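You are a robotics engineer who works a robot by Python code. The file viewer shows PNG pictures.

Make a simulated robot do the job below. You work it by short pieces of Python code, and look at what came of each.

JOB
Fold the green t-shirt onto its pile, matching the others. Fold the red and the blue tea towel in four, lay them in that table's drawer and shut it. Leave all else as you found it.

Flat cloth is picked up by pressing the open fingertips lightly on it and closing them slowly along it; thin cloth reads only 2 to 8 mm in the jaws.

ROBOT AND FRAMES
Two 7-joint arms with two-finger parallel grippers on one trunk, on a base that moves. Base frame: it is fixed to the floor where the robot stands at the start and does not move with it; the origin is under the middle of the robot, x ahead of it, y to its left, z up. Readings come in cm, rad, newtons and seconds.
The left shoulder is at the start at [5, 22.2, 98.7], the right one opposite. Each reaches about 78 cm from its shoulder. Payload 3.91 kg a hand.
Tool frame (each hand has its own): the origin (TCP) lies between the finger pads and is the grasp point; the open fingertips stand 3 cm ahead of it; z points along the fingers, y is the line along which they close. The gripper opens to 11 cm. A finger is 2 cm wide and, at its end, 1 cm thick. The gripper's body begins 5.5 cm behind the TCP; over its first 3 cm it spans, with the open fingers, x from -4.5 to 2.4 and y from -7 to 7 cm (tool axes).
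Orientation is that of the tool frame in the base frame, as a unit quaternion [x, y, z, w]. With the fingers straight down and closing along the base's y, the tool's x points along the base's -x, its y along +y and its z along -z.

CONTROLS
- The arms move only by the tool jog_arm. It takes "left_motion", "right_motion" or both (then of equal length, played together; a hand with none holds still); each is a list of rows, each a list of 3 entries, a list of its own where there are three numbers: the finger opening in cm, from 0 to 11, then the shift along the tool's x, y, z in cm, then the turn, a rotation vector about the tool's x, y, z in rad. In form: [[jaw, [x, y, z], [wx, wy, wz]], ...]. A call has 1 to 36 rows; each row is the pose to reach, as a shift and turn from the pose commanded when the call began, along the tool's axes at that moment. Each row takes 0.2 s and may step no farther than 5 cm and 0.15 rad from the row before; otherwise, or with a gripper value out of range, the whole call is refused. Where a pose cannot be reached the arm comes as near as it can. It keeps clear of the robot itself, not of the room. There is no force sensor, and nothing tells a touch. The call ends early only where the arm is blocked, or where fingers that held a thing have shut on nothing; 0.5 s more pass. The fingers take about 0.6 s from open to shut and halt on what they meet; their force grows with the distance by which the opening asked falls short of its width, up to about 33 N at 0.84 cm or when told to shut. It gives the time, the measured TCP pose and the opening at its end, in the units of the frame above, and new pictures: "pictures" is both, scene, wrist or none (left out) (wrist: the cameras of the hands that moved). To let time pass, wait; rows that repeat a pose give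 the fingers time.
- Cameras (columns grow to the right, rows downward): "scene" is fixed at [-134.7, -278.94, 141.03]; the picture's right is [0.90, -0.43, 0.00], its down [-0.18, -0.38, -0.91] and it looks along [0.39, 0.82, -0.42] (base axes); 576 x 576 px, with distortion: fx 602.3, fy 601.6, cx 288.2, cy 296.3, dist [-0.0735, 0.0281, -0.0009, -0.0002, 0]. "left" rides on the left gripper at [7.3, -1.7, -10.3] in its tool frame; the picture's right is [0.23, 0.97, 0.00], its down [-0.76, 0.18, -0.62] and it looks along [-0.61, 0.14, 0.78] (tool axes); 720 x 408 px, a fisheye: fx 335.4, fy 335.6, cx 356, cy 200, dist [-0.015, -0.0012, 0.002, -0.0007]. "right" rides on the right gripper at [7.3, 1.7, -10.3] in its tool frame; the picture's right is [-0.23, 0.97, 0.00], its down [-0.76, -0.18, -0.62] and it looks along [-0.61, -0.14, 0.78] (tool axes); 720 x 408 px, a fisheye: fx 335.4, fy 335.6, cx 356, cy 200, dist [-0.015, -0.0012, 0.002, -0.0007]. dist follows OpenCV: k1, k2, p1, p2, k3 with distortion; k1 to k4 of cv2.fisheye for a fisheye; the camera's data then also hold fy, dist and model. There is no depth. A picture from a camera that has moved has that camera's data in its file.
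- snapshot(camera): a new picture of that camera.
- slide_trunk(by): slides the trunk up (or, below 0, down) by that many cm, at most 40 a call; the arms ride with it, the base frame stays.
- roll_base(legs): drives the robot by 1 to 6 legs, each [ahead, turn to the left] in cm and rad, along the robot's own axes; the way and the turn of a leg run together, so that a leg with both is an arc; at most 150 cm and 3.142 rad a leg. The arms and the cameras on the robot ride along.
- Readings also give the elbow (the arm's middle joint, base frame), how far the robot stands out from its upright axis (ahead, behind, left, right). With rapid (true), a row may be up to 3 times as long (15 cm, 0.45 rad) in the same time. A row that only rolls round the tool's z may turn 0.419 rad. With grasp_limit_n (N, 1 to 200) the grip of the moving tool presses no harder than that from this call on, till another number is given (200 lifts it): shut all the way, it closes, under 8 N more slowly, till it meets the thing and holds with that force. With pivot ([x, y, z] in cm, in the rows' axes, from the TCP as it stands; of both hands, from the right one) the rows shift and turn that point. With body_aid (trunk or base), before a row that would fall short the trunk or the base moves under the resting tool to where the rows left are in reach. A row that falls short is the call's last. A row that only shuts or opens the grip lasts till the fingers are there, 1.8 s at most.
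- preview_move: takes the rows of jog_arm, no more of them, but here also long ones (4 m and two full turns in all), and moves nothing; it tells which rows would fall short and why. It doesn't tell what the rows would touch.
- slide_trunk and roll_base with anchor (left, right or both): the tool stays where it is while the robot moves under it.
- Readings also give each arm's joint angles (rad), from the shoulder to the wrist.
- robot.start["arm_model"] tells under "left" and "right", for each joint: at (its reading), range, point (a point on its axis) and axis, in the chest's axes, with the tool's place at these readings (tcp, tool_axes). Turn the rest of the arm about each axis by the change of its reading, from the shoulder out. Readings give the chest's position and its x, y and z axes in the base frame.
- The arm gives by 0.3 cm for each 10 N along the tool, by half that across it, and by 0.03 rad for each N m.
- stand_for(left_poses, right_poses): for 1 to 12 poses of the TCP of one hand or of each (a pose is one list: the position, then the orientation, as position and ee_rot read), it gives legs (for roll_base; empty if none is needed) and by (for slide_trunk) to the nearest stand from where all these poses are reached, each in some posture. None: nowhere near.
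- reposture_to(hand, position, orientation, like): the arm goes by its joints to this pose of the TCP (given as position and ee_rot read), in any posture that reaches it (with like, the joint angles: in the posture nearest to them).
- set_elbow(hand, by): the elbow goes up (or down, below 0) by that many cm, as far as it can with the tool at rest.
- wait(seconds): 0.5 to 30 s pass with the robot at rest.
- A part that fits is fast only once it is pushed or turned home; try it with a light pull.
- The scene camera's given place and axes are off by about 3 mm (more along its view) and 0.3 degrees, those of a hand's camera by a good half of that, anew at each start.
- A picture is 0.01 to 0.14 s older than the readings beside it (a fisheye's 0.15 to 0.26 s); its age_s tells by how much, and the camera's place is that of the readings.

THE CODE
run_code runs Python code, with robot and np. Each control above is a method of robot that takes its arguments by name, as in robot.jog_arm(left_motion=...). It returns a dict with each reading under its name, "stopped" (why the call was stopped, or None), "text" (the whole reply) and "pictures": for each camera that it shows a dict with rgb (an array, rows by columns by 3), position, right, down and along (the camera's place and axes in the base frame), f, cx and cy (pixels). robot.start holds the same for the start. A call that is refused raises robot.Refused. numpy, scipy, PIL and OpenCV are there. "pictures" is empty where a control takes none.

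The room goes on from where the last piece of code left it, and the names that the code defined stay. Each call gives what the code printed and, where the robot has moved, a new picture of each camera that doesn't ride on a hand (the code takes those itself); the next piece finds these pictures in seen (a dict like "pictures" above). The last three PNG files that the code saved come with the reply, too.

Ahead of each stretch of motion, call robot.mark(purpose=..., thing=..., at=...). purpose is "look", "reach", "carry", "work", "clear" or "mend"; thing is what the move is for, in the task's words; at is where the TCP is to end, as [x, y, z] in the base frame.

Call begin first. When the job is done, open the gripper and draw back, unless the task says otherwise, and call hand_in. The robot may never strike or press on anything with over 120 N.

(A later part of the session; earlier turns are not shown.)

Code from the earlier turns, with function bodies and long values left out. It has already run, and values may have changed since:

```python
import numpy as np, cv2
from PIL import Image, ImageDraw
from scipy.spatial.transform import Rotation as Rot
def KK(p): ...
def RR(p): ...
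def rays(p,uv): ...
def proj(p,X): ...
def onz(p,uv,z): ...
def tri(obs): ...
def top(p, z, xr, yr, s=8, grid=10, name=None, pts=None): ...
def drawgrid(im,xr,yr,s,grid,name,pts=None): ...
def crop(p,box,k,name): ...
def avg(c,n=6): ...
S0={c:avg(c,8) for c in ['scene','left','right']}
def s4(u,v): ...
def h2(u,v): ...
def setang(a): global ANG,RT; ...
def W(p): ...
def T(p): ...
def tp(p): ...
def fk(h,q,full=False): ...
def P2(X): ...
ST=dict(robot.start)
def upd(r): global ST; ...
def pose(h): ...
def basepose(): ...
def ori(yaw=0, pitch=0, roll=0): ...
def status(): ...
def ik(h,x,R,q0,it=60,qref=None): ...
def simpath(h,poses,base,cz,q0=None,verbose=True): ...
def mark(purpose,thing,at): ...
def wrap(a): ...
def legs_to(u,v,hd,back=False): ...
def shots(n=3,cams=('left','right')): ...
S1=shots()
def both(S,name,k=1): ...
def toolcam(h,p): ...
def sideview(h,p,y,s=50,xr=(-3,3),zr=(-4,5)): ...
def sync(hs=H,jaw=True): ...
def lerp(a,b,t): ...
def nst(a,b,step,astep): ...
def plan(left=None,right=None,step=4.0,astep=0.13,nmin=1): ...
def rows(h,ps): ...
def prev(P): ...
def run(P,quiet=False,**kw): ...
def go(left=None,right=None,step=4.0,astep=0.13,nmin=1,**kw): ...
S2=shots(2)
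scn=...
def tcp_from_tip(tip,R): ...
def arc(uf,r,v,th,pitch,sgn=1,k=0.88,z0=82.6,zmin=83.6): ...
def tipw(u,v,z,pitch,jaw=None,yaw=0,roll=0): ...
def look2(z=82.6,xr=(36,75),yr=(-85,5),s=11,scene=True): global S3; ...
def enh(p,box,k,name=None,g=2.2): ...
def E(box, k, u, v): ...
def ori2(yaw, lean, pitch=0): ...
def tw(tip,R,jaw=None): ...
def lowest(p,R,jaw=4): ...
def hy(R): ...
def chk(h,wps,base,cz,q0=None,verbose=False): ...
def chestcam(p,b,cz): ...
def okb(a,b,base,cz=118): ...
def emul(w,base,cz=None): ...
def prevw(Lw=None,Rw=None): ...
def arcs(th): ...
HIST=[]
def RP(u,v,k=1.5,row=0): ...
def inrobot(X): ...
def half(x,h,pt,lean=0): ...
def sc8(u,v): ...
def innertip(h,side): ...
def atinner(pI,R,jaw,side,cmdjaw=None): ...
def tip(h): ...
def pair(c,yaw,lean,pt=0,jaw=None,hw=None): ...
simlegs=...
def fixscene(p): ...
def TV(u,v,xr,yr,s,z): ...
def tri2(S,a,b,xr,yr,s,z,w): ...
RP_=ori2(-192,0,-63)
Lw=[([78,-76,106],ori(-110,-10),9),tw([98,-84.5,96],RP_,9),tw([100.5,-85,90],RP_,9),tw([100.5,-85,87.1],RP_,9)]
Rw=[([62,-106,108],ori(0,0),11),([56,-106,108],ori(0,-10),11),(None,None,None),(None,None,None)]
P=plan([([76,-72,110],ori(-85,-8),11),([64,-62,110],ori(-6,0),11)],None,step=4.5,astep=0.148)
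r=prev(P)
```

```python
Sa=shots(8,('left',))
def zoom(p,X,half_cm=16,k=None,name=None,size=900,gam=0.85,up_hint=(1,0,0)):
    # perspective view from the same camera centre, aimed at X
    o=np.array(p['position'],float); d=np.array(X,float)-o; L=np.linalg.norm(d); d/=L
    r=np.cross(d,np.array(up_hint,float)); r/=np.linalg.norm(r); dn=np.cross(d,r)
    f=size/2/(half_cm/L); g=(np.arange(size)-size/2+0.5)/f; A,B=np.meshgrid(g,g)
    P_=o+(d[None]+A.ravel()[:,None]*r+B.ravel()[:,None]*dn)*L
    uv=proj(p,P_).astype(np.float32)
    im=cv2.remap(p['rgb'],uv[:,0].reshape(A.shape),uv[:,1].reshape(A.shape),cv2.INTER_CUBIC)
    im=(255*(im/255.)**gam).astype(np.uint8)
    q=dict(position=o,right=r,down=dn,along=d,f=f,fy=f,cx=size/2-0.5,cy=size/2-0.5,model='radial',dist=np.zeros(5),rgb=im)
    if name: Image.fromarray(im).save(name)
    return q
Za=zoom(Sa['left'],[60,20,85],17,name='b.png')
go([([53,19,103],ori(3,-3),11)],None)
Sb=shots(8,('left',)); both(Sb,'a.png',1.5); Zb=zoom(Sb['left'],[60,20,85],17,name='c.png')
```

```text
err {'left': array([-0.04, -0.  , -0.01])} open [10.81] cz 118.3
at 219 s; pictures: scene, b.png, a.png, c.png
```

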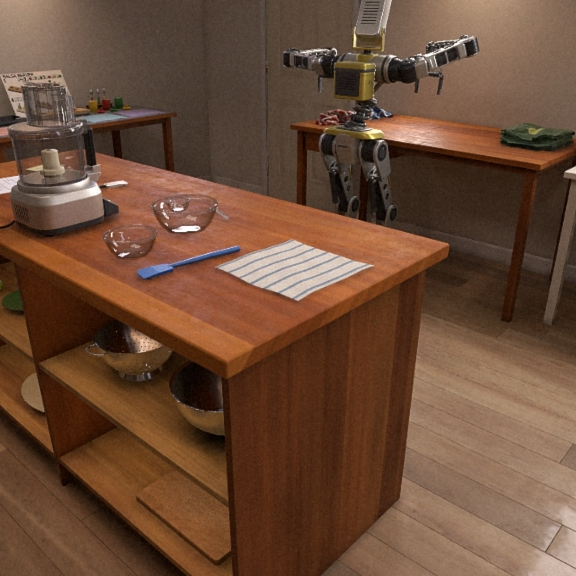

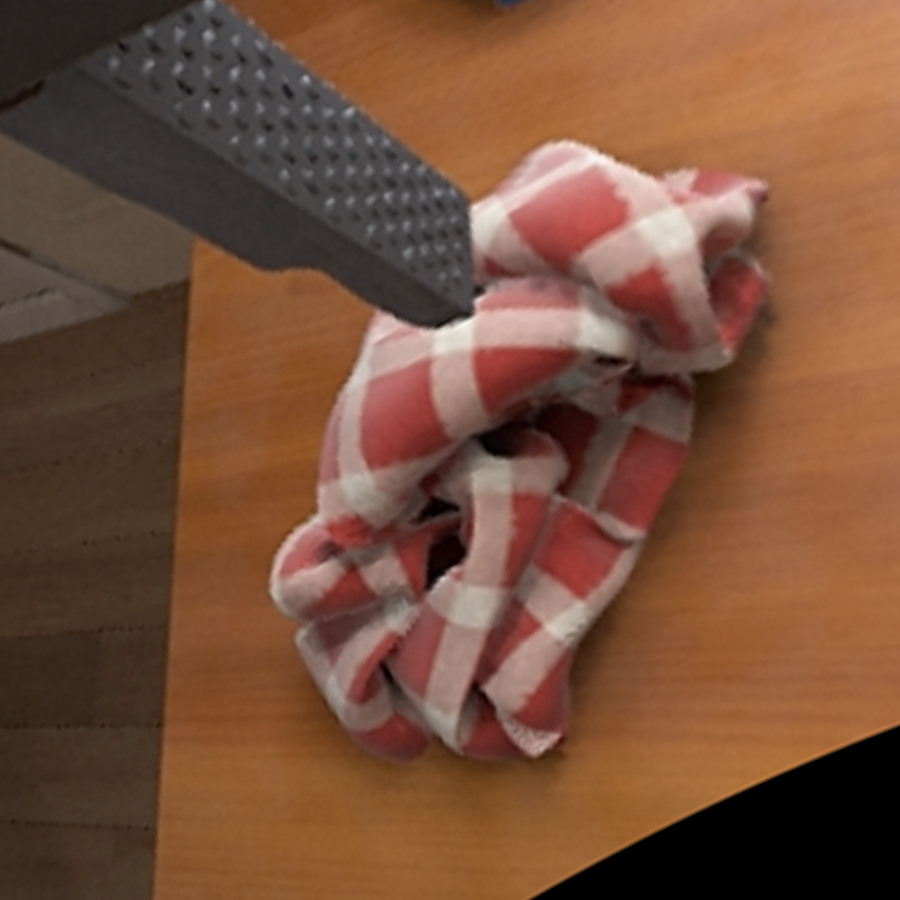

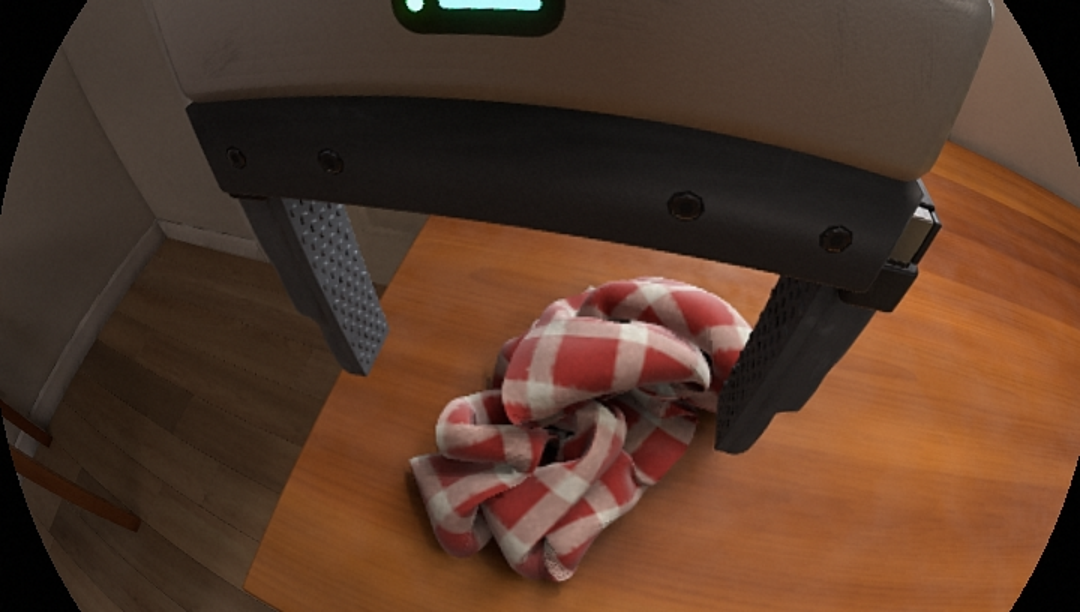

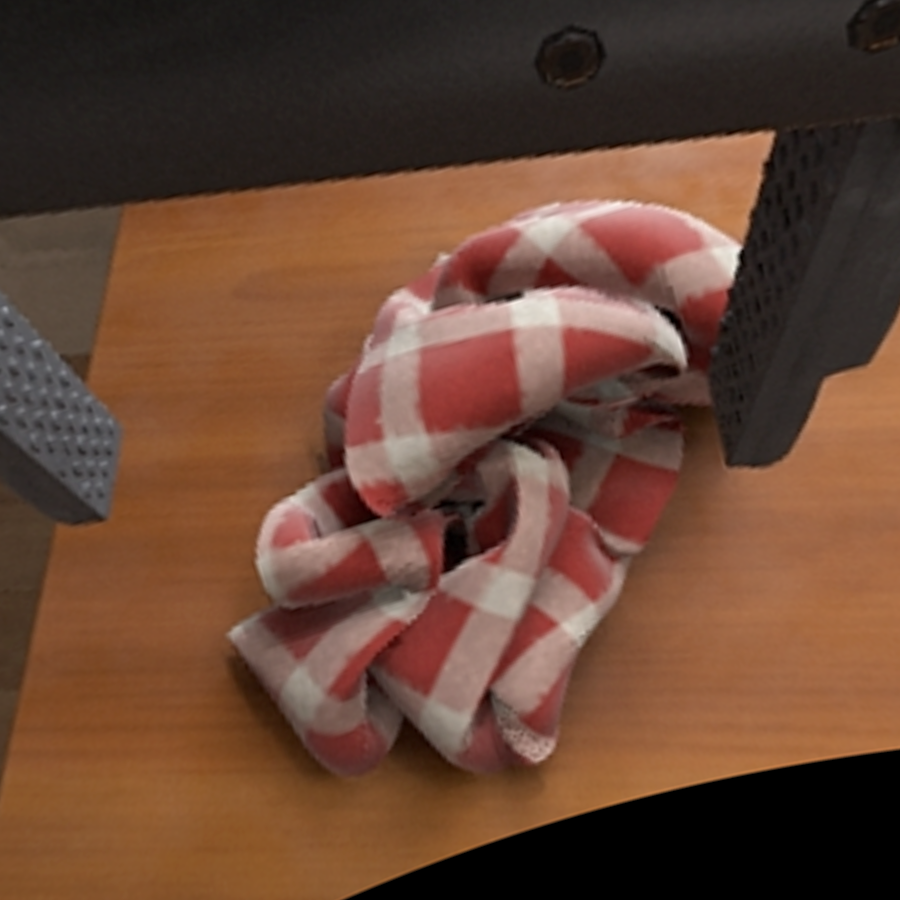

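```python
v=[tp(S0['left']),S1['left'],S2['left'],HIST[1][1]['left']]
ims=[zoom(p,[60,20,85],16,size=700,up_hint=(1,0,0) if i<2 else (0,0,1))['rgb'] for i,p in enumerate(v)]
Image.fromarray(np.vstack([np.hstack(ims[:2]),np.hstack(ims[2:])])).save('a.png')
zoom(Sb['left'],[52,21,83.5],8,name='b.png')
```

```text
at 219 s; pictures: a.png, b.png
```

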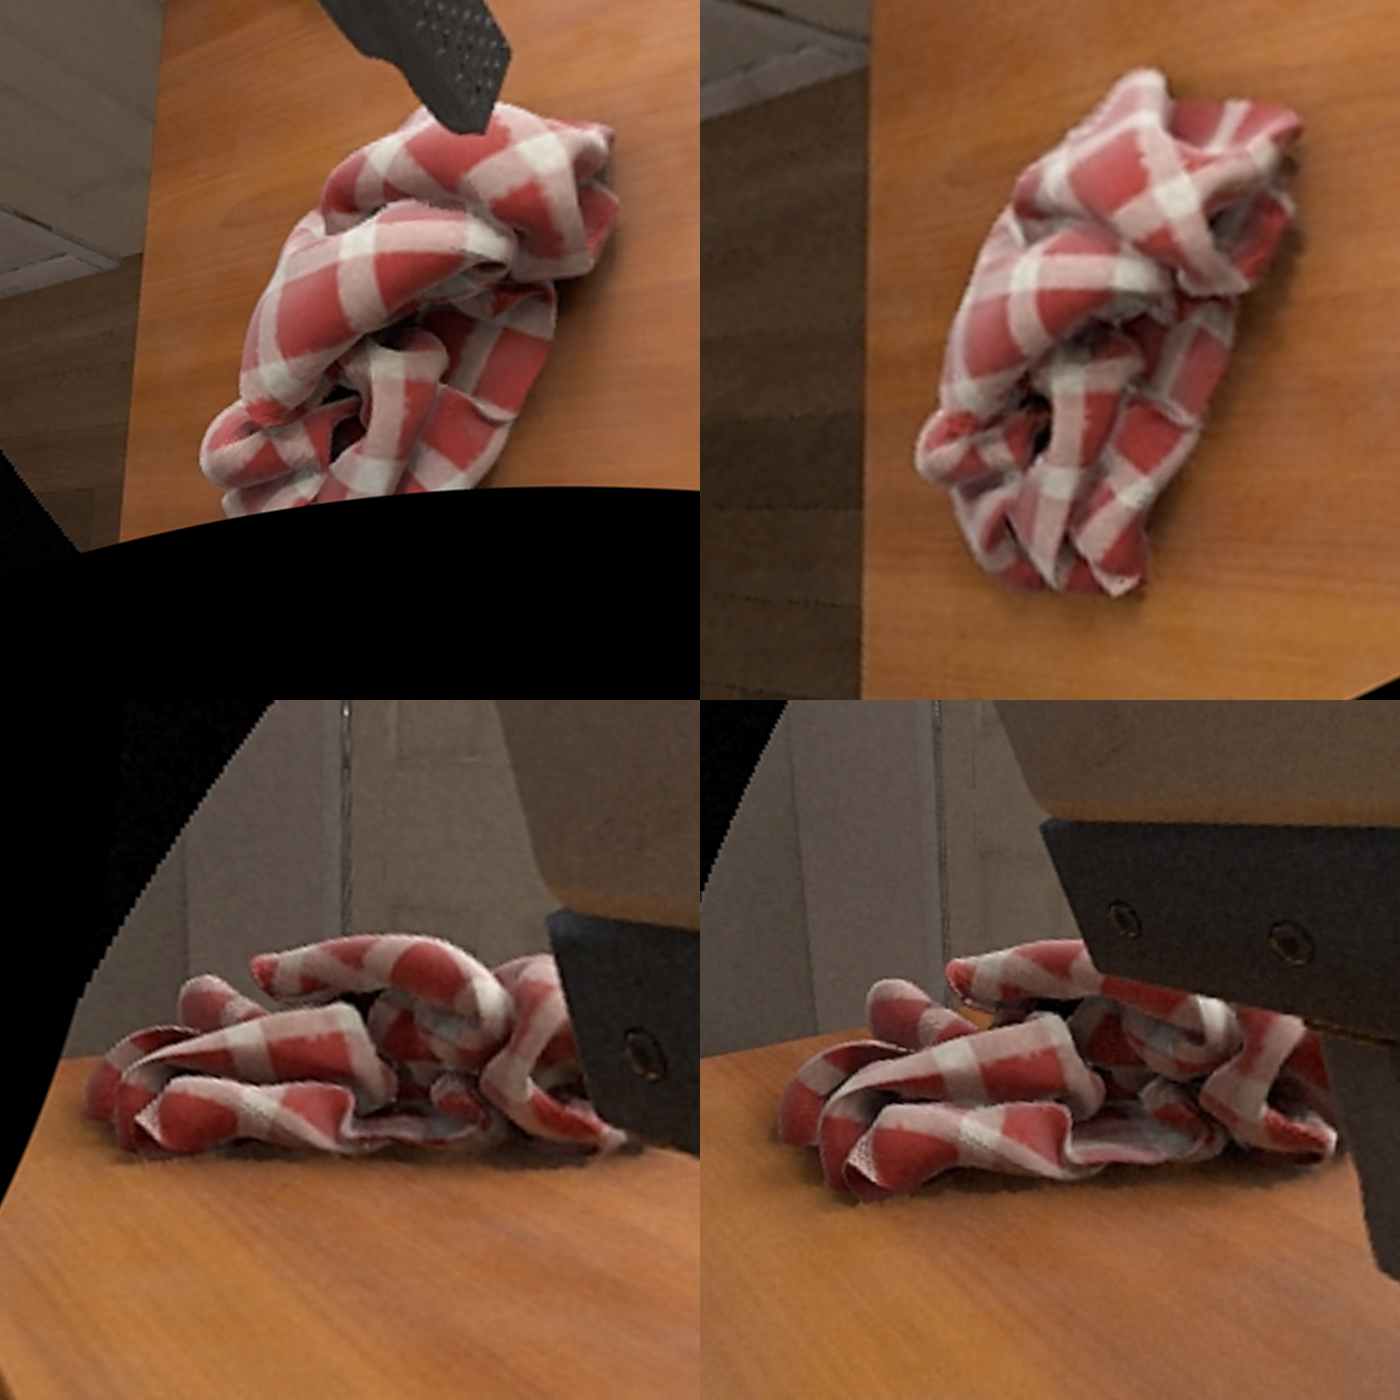

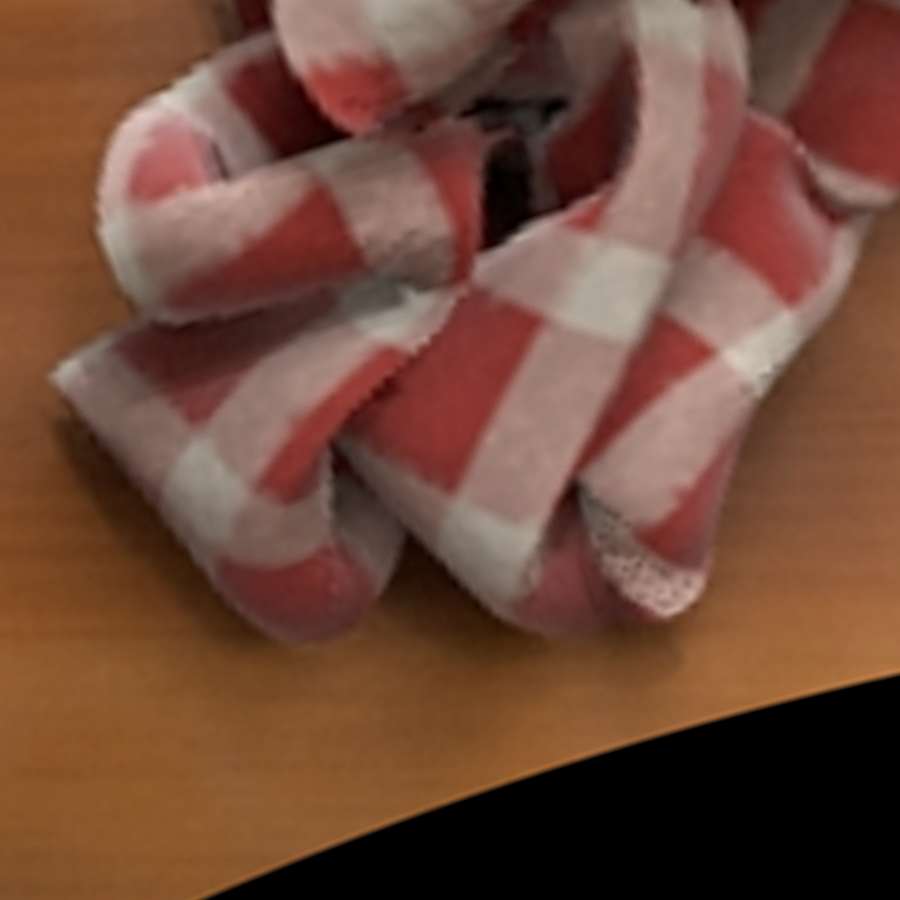

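```python
Zl=zoom(HIST[1][1]['left'],[60,20,85],16,size=700,up_hint=(0,0,1))
print('tip',tri([(Zb,(545,760)),(Za,(540,755)),(Zl,(168,485))]))
print('speckle top',tri([(Zb,(493,693)),(Za,(480,688)),(Zl,(150,450))]))
print('white cross',tri([(Zb,(580,625)),(Za,(570,625)),(Zl,(275,430))]))
print('step top',tri([(Zb,(572,510)),(Za,(555,497)),(Zl,(365,405))]))
print('step low',tri([(Zb,(625,555)),(Za,(640,540)),(Zl,(365,475))]))
print('left tip',tri([(Zb,(230,636)),(Za,(297,635))]))
print('top',tri([(Zb,(535,310)),(Za,(452,338))]))
```

```text
tip (array([49.08, 17.05, 83.02]), [0.11, 0.41, 0.33])
speckle top (array([50.77, 19.23, 83.38]), [0.78, 0.59, 1.03])
white cross (array([53.24, 15.51, 84.48]), [0.09, 0.08, 0.09])
step top (array([57.66, 15.71, 84.43]), [0.18, 0.23, 0.13])
step low (array([56.27, 13.62, 82.48]), [0.17, 0.11, 0.25])
left tip (array([53.56, 28.41, 83.29]), [0.03, 0.03])
top (array([62.16, 16.59, 90.54]), [0.1, 0.1])
at 219 s; pictures: none, as the robot has not moved
```

```python
mark('reach','red tea towel',[50.2,17.4,85.6])
R=ori2(-20,0,0)
go([tw([50.3,17.3,89],R,4.6)],None,step=4)
Sc=shots(4,('left',)); both(Sc,'a.png',1.5); top(Sc['left'],83.5,(44,62),(8,28),40,grid=2,name='b.png',pts=[np.array([50.3,17.3,0])+s*2.3*R[:,1] for s in(-1,1)])
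```

```text
err {'left': array([-0.07, -0.05, -0.01])} open [4.6] cz 118.3
at 220 s; pictures: scene, a.png, b.png
```

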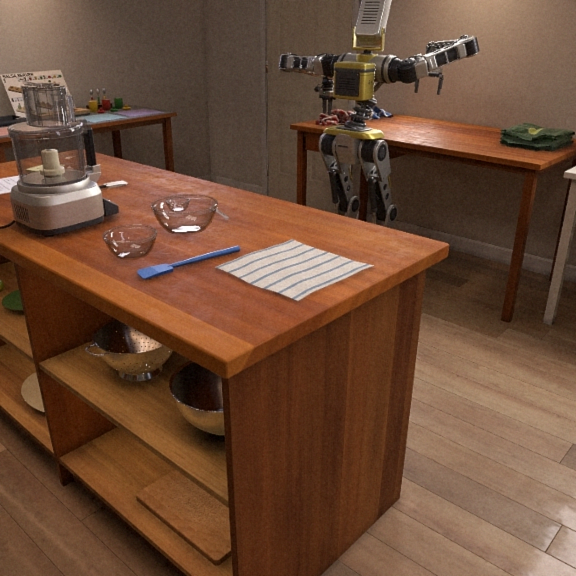

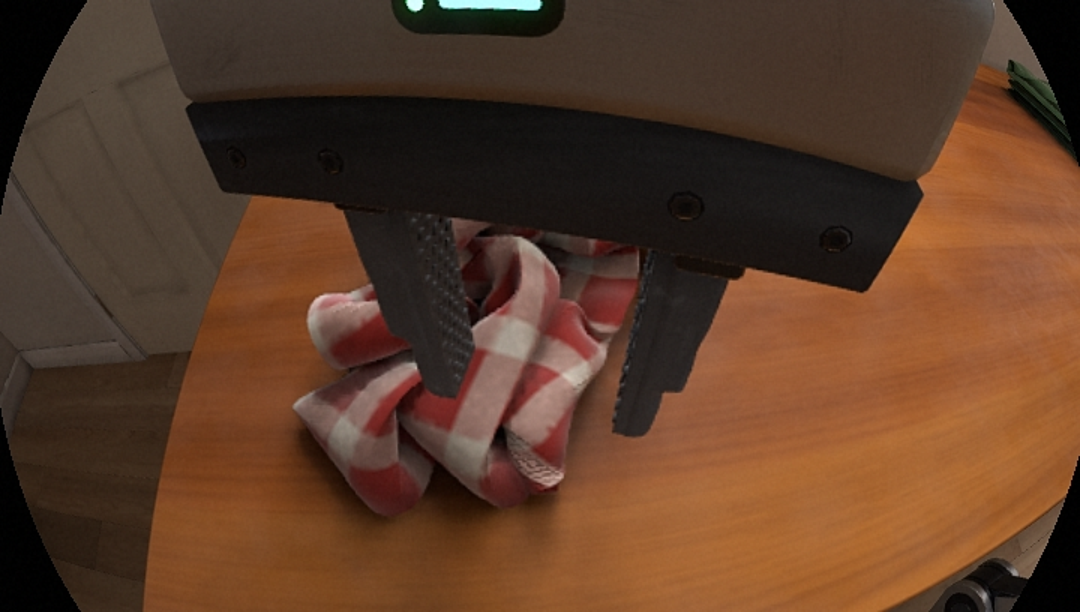

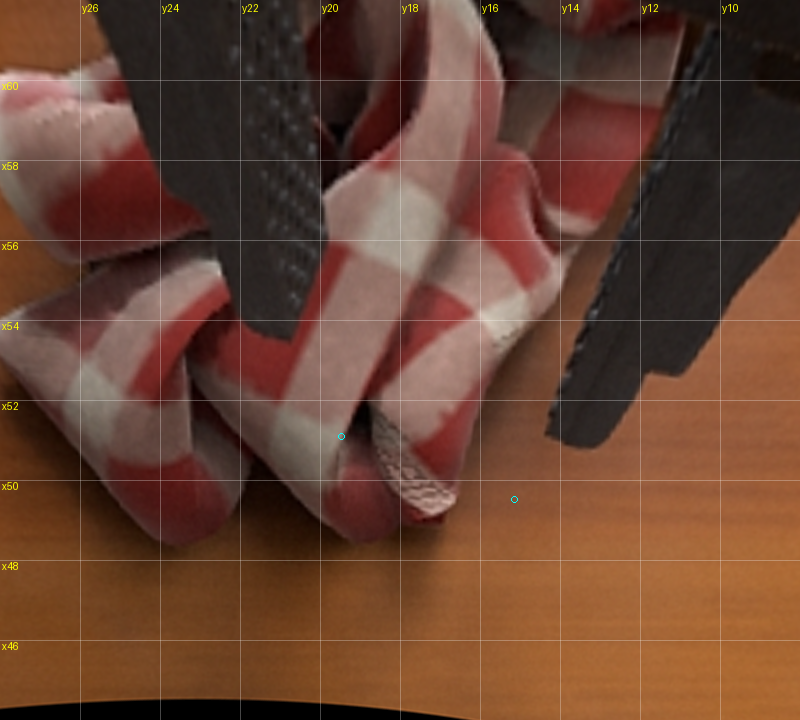

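```python
c=np.array([50.4,16.6,82.55])
ok=go([tw(c,R,4.6),tw(c+hy(R)*0.9,R,0),(None,None,0)],None,step=2,nmin=[1,6,1])
if ok and ST['left_opening']>0.05:
    mark('work','red tea towel',[52,-2,150])
    Lw=[tw([52,16,95],ori2(-20,0,0)),tw([54,8,120],ori2(-30,0,15)),tw([56,-2,148],ori2(-45,0,50))]
    Rw=[(None,None,None),([50,-48,112],ori(30,10),11),([50,-52,118],ori(70,35),11)]
    P=plan(Lw,Rw,step=3.5,astep=0.145); r=prev(P)
    if 'every row' in r['text']:
        run(P); status(); S3=shots(2); both(S3,'a.png',1.5); sN=scn(box=(290,0,450,170),k=6)
```

```text
err {'left': array([ 0.01, -0.09,  0.17])} open [0.3] cz 118.3
21 rows; right hand would fall short: row 20, 21 (row 20: joint 6, 7 at its end (1 is at the shoulder); short by 0.4 cm and 0.052 rad; another posture of the arm reaches the last pose; with body_aid the robot looks for a place from which the rows are in reach)
at 222 s; pictures: scene
```

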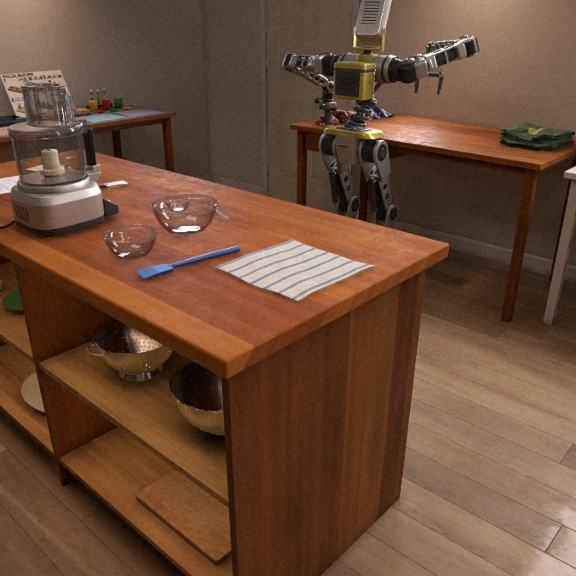

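```python
P=plan(Lw,None,step=3.5,astep=0.145); r=prev(P)
if 'every row' in r['text']:
    run(P); status(); S3=shots(2); both(S3,'a.png',1.5); sN=scn(box=(290,0,450,170),k=6)
```

```text
21 rows; every row is in reach
err {'left': array([-0.04, -0.01,  0.06])} open [0.3] cz 118.29
t 227.1 base [ 18.22 -28.63   2.88] chest z 118.29 stopped None
left [ 54.39  -0.44 149.92] z-axis [ 0.54 -0.54 -0.64] y-axis [0.71 0.71 0.  ] open 0.3 q [ 2.52  0.84 -1.3   1.13  2.13 -1.82 -0.08] elb [ 33.23  15.13 135.9 ]
right [ 55.13 -44.13 108.03] z-axis [-0.17 -0.03 -0.98] y-axis [-0.16  0.99 -0.  ] open 10.99 q [ 2.09  0.77 -1.91  1.97 -1.07  1.56 -2.15] elb [ 45.08 -69.11 129.1 ]
at 231 s; pictures: scene, a.png, s.png
```

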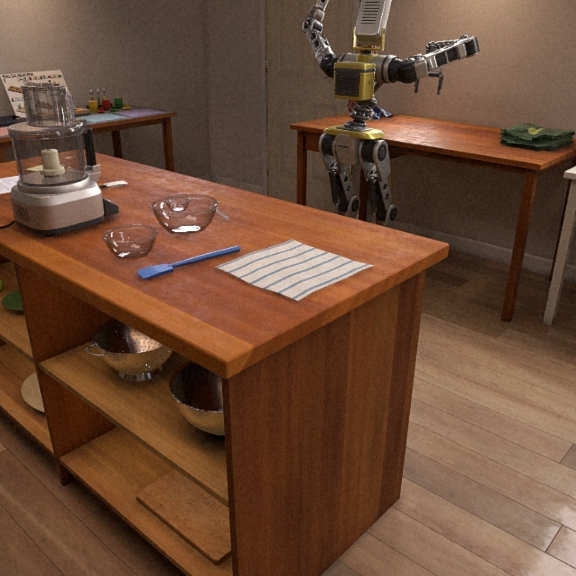

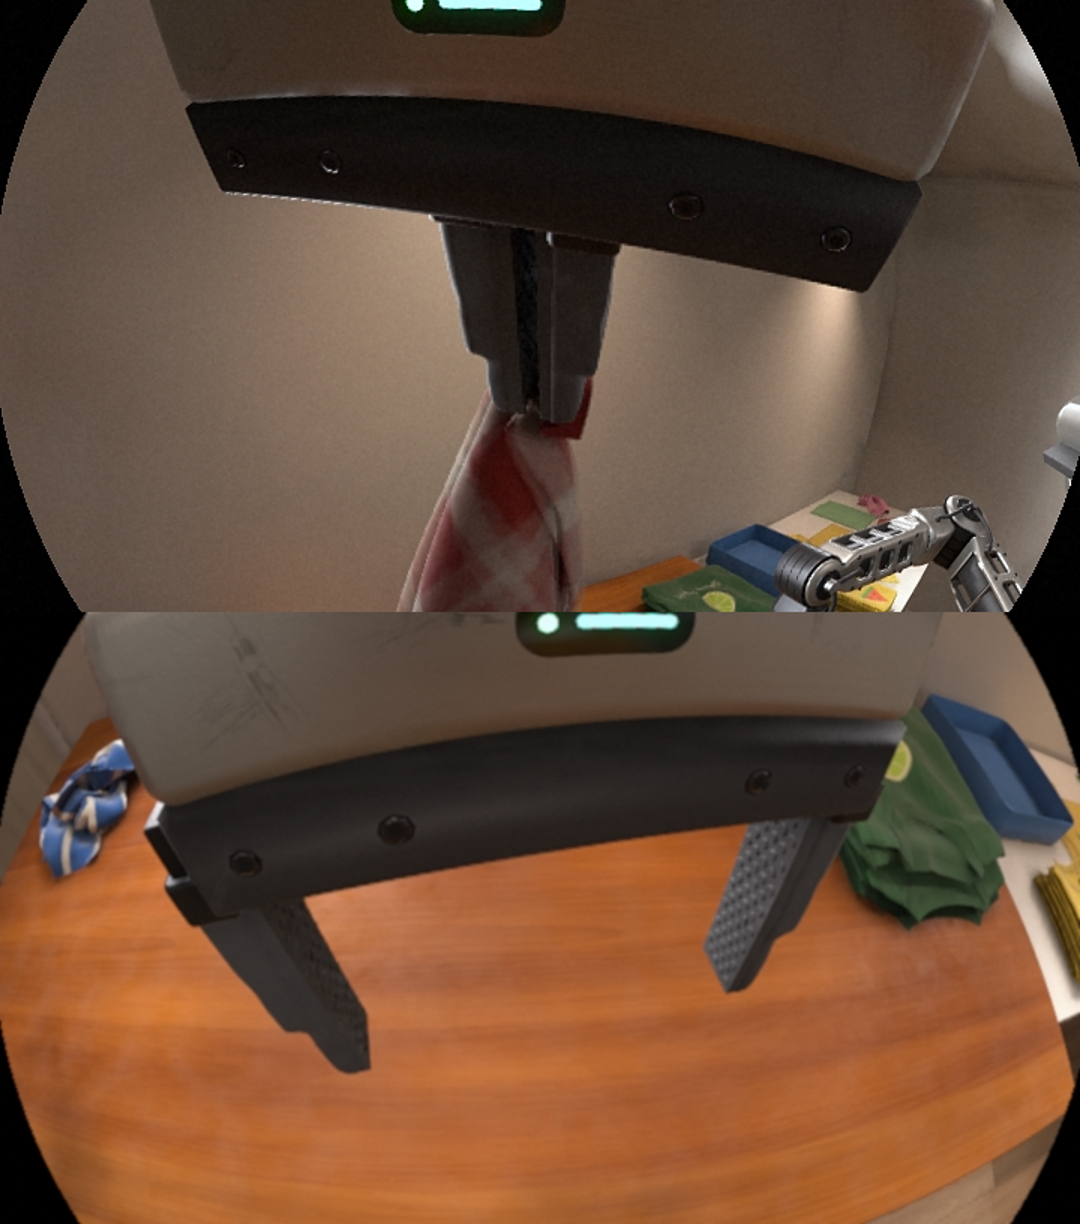

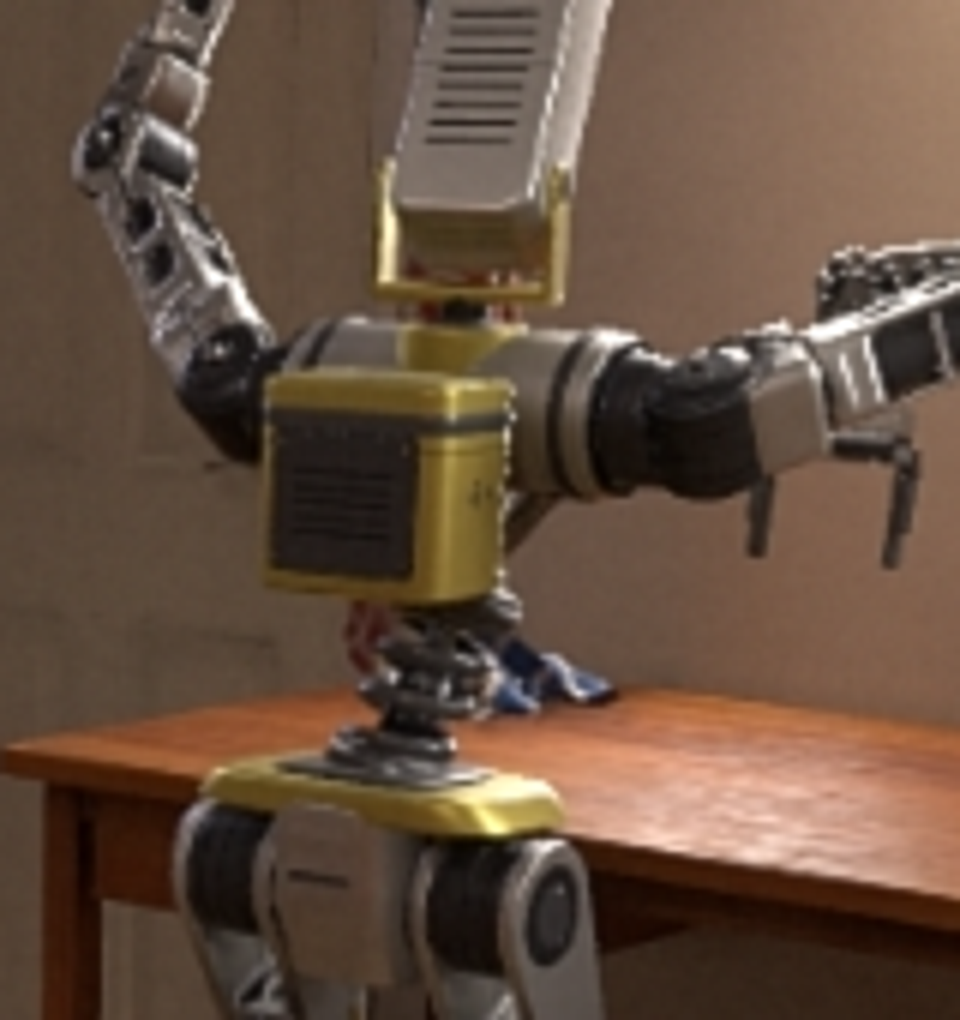

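```python
def frame(z,x):
    z=np.array(z,float); z/=np.linalg.norm(z); x=np.array(x,float); x-=z*(x@z); x/=np.linalg.norm(x); return np.c_[x,np.cross(z,x),z]
def ikw(h,p,R,q0,base=None,cz=None):
    base=basepose() if base is None else base; cz=ST['chest position'][2] if cz is None else cz
    Rb=Rot.from_euler('z',base[2],degrees=True).as_matrix()
    return ik(h,Rb.T@(np.array(p,float)-[base[0],base[1],cz]),Rb.T@R,q0,it=150)
qalt=[2.09,0.77,-1.91,1.97,2.07,-1.56,0.99]
for hd,sx in((62,1),(118,-1)):
    a=np.radians(hd); Rv=frame([np.cos(a),np.sin(a),0],[sx,0,0])
    for q0 in(ST['right_joint angles'],qalt): print(hd,ikw('right',[58,-38,118],Rv,q0))
for yw,pt in((90,55),(75,55),(90,40)):
    print(yw,pt,ikw('right',[56,-42,118],ori(yw,pt),qalt))
```

```text
62 (array([ 1.54,  1.38, -1.55,  2.39, -2.84, -0.02, -2.98]), np.float64(0.10071102054719328), 0.46935472934598127)
62 (array([ 1.51,  1.38, -1.51,  2.39, -0.25,  0.02,  0.24]), np.float64(0.002541282228804154), 5.557591489949069e-05)
118 (array([ 1.28,  0.92, -1.18,  1.64, -0.21,  1.34, -2.97]), np.float64(0.008914486711832103), 0.0004469730715764777)
118 (array([ 1.12,  0.86, -0.94,  1.64,  2.8 , -1.37,  0.29]), np.float64(0.013030191407080357), 0.0006073788387414918)
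90 55 (array([ 1.82,  1.25, -1.49,  2.04,  2.43, -1.09, -0.78]), np.float64(0.0005164415468018665), 5.538662637361362e-05)
75 55 (array([ 1.93,  1.33, -1.56,  2.19,  2.23, -0.92, -0.45]), np.float64(0.0006358005540726445), 2.6844264269360338e-05)
90 40 (array([ 1.93,  1.13, -1.49,  2.  ,  2.27, -1.28, -0.59]), np.float64(0.0005239474333263224), 3.116807024386374e-05)
at 231 s; pictures: none, as the robot has not moved
```

```python
def repost(h,p,R,like):
    r=upd(robot.reposture_to(hand=h,position=[float(x) for x in W(p)],orientation=[float(x) for x in Rot.from_matrix(RT@R).as_quat()],like=[float(x) for x in like])); sync((h,),jaw=False); print(r['stopped'])
a=np.radians(68); Rv=frame([np.cos(a),np.sin(a),-0.05],[1,0,0])
pv=[52,-34,114]
q,e,_=ikw('right',pv,Rv,[1.5,1.3,-1.5,2.3,1.5,-0.3,-1.2]); print(q,e)
mark('look','red tea towel',pv)
repost('right',pv,Rv,q); status()
S3=shots(6); HIST.append((dict(ST),S3)); both(S3,'a.png',1.5); Z1=zoom(S3['right'],[56,-2,118],36,size=1200,up_hint=(0,0,1),name='b.png')
```

```text
[ 1.02  1.31 -1.16  2.49  0.74 -0.12 -0.94] 2.8723884325775
Traceback (most recent call last):
  File "code67", line 8, in <module>
    repost('right',pv,Rv,q); status()
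    ~~~~~~^^^^^^^^^^^^^^^^^
  File "code67", line 3, in repost
    r=upd(robot.reposture_to(hand=h,position=[float(x) for x in W(p)],orientation=[float(x) for x in Rot.from_matrix(RT@R).as_quat()],like=[float(x) for x in like])); sync((h,),jaw=False); print(r['stopped'])
          ~~~~~~~~~~~~~~~~~~^^^^^^^^^^^^^^^^^^^^^^^^^^^^^^^^^^^^^^^^^^^^^^^^^^^^^^^^^^^^^^^^^^^^^^^^^^^^^^^^^^^^^^^^^^^^^^^^^^^^^^^^^^^^^^^^^^^^^^^^^^^^^^^^^^^^^^^^
Refused: it found no way there; nothing moved
at 231 s; pictures: scene
```

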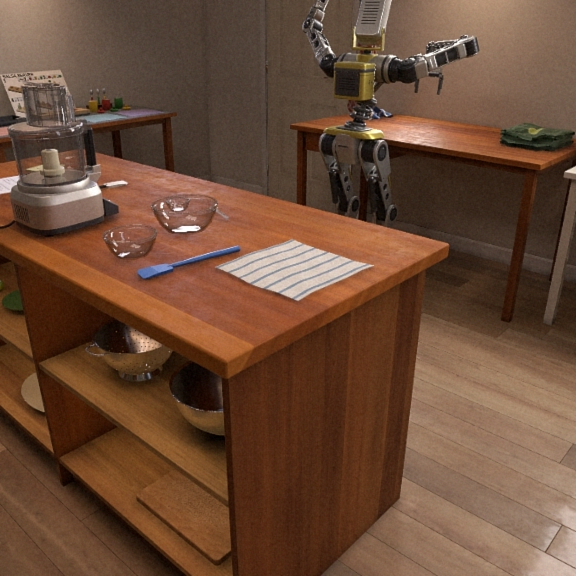

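```python
a=np.radians(75); Rv=frame([np.cos(a),np.sin(a),-0.1],[1,0,0])
pv=[62,-35,114]
q,e,_=ikw('right',pv,Rv,[1.5,1.3,-1.5,2.1,2.0,-0.4,-1.7]); print(q,e)
if e<0.1:
    mark('look','red tea towel',pv)
    repost('right',pv,Rv,q); status()
    S3=shots(6); HIST.append((dict(ST),S3)); both(S3,'a.png',1.5); Z1=zoom(S3['right'],[56,-2,118],36,size=1200,up_hint=(0,0,1),name='b.png')
```

```text
[ 1.06  1.1  -1.06  2.09  2.35 -0.43 -2.53] 0.004621511051030525
None
t 236.0 base [ 18.22 -28.63   2.88] chest z 118.37 stopped None
left [ 54.42  -0.43 149.86] z-axis [ 0.54 -0.54 -0.64] y-axis [0.71 0.71 0.  ] open 0.3 q [ 2.52  0.85 -1.3   1.14  2.13 -1.81 -0.08] elb [ 33.17  15.27 135.8 ]
right [ 62.01 -35.02 113.95] z-axis [ 0.25  0.96 -0.09] y-axis [ 0.  -0.1 -1. ] open 10.99 q [ 1.15  1.11 -1.17  2.08  2.46 -0.39 -2.63] elb [ 39.37 -75.84 113.  ]
at 236 s; pictures: scene, a.png, b.png
```

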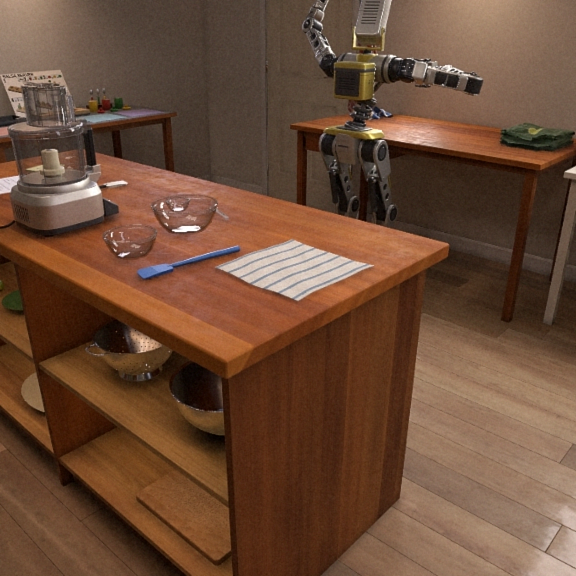

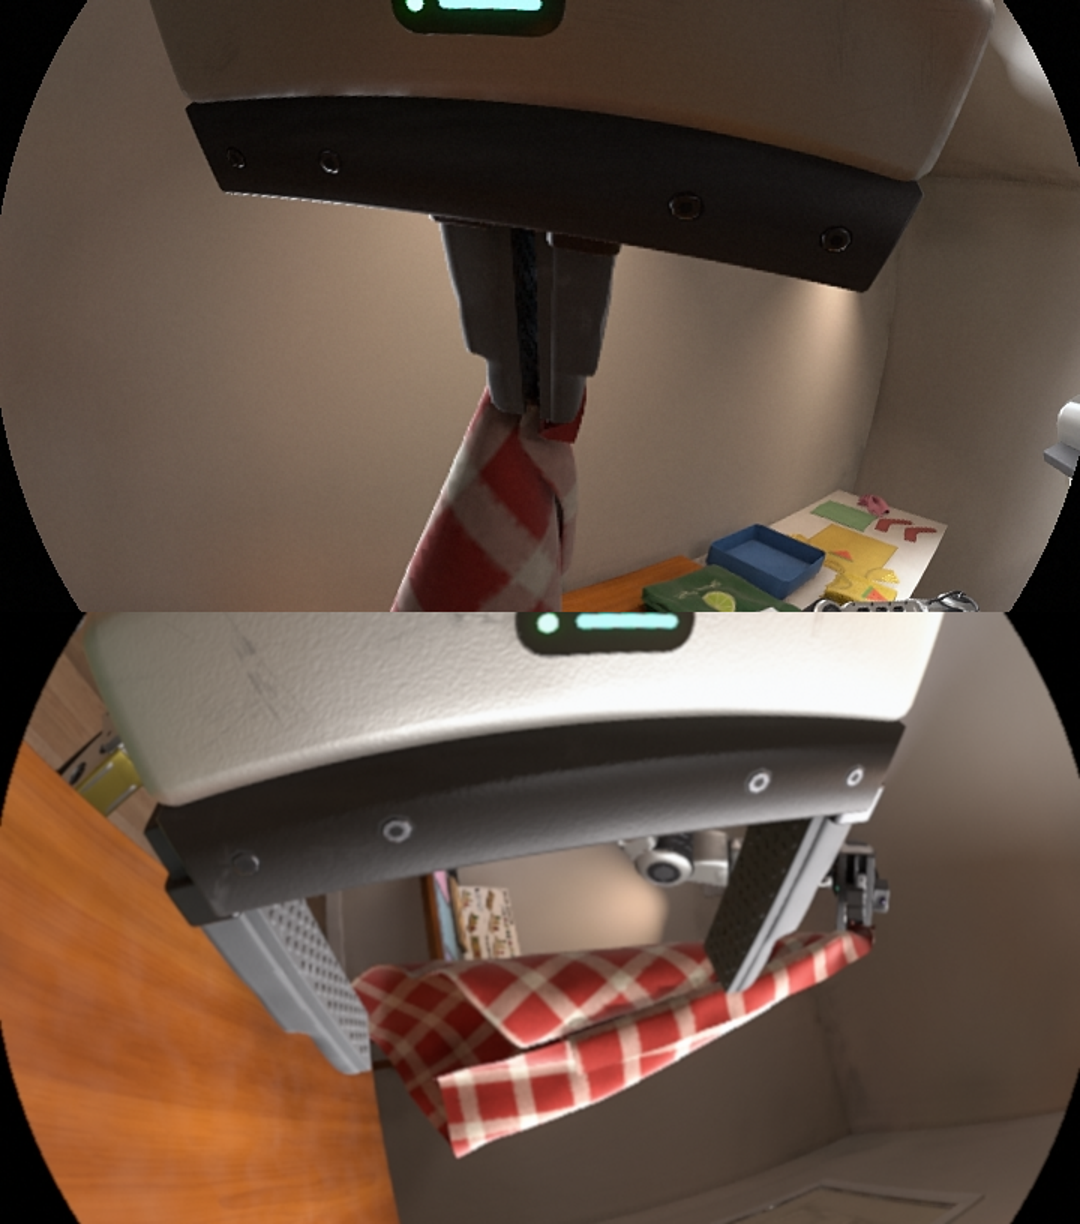

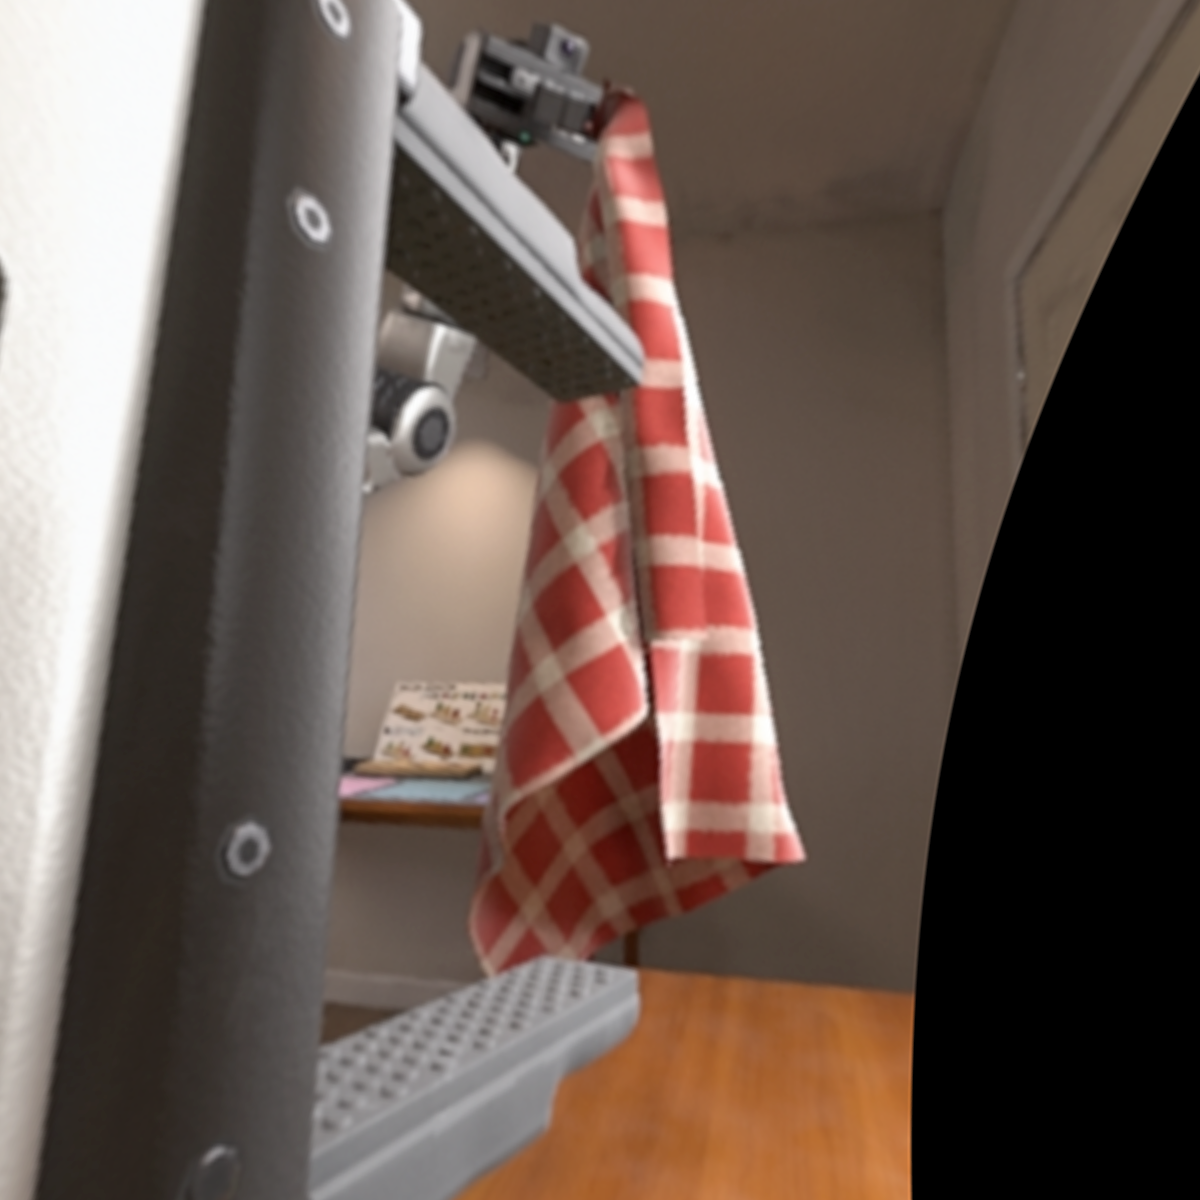

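```python
def onv(p,uv,v):
    d=rays(p,uv); o=np.array(p['position'],float); return o+d*((v-o[1])/d[:,1])[:,None]
for v in(-4,-8): print(onv(Z1,[(668,860),(804,858),(648,712)],v))
Rg=ori(48,88); dg=Rg[:,2]
c0=onv(Z1,[(668,860)],-7)[0]
P=plan(None,[([60,-34,110],Rv@Rot.from_rotvec([0,0,0.7]).as_matrix(),6),(c0-dg*17+[2,-2,1],Rg,6)],step=3.5,astep=0.145); r=prev(P)
if 'every row' in r['text']:
    mark('reach','red tea towel',c0)
    run(P); status()
    S3=shots(6); HIST.append((dict(ST),S3)); both(S3,'a.png',1.5); Z2=zoom(S3['right'],c0+[0,0,6],20,size=1000,up_hint=(0,0,1),name='b.png')
```

```text
[[ 60.29  -4.   103.47]
 [ 67.45  -4.   103.95]
 [ 59.24  -4.   111.44]]
[[ 60.85  -8.   104.4 ]
 [ 67.36  -8.   104.83]
 [ 59.9   -8.   111.62]]
13 rows; every row is in reach
err {'right': array([0.  , 0.01, 0.02])} open [6.0] cz 118.31
t 239.0 base [ 18.22 -28.63   2.88] chest z 118.31 stopped None
left [ 54.42  -0.38 149.86] z-axis [ 0.54 -0.54 -0.64] y-axis [0.71 0.71 0.  ] open 0.3 q [ 2.52  0.84 -1.3   1.14  2.13 -1.82 -0.08] elb [ 33.22  15.14 135.8 ]
right [ 51.35 -21.61 105.78] z-axis [ 0.67  0.74 -0.04] y-axis [-0.74  0.68  0.  ] open 6.0 q [ 0.98  0.53 -1.64  2.44  2.65  1.11 -1.76] elb [ 46.94 -63.06 103.4 ]
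at 239 s; pictures: scene, a.png, b.png
```

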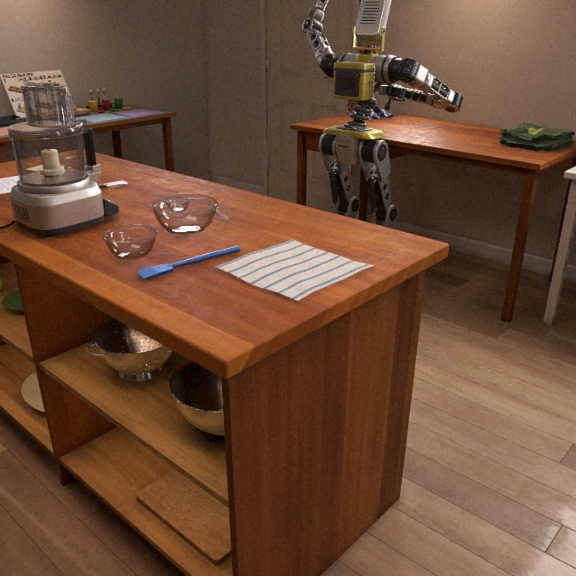

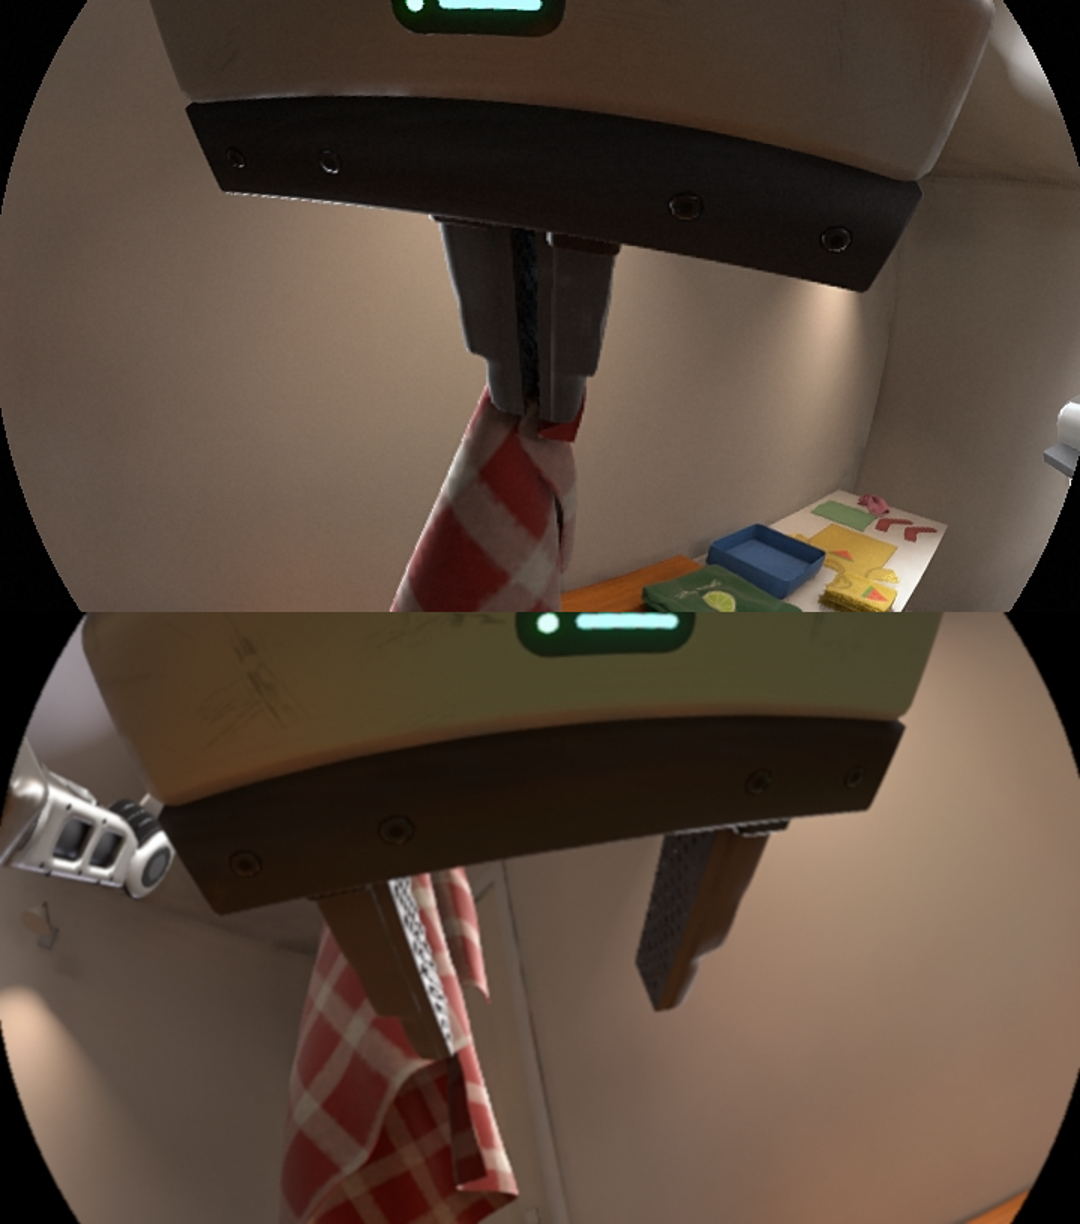

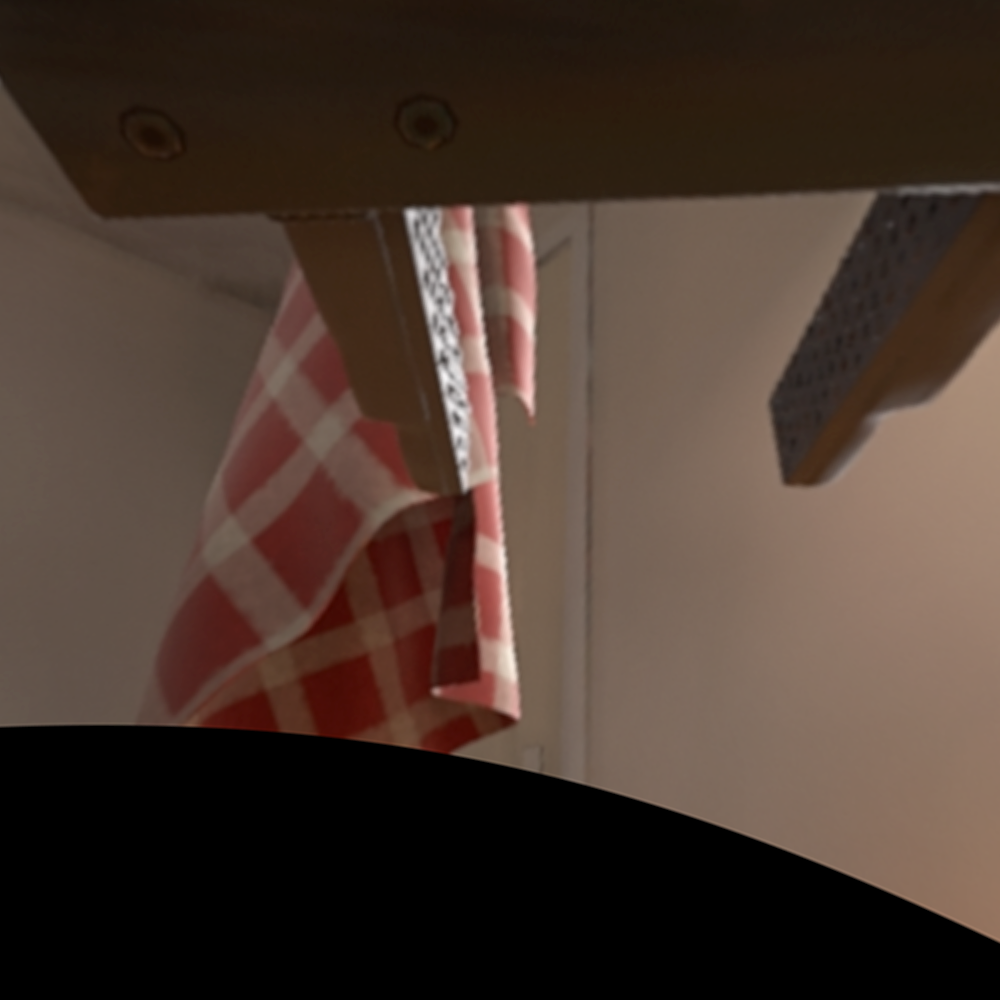

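```python
Z1b=zoom(HIST[-2][1]['right'],[61,-5,109],11,size=1000,up_hint=(0,0,1),name='a.png')
Z2b=zoom(S3['right'],[61,-5,109],11,size=1000,up_hint=(0,0,1),name='b.png',gam=0.7)
for n,a,b in [('short tip',(703,640),(533,422)),('short in',(652,642),(500,388)),('fold',(804,858),(520,718)),('pleat',(668,860),(433,692)),('corner?',(668,860),(482,682)),('corner2?',(690,858),(482,682)),('mid',(648,712),(497,476))]:
    print(n,tri([(Z1,a),(Z2,b)]))
```

```text
short tip (array([ 62.81,  -6.59, 114.96]), [0.4, 0.4])
short in (array([ 60.17,  -7.57, 115.02]), [0.18, 0.18])
fold (array([ 67.63,  -0.14, 102.9 ]), [0.2, 0.2])
pleat (array([ 60.26,  -3.32, 103.15]), [0.18, 0.18])
corner? (array([ 60.69,  -5.75, 103.5 ]), [0.4, 0.4])
corner2? (array([ 61.65,  -4.65, 103.57]), [0.23, 0.23])
mid (array([ 60.02,  -7.44, 111.26]), [0.4, 0.4])
at 239 s; pictures: a.png, b.png
```

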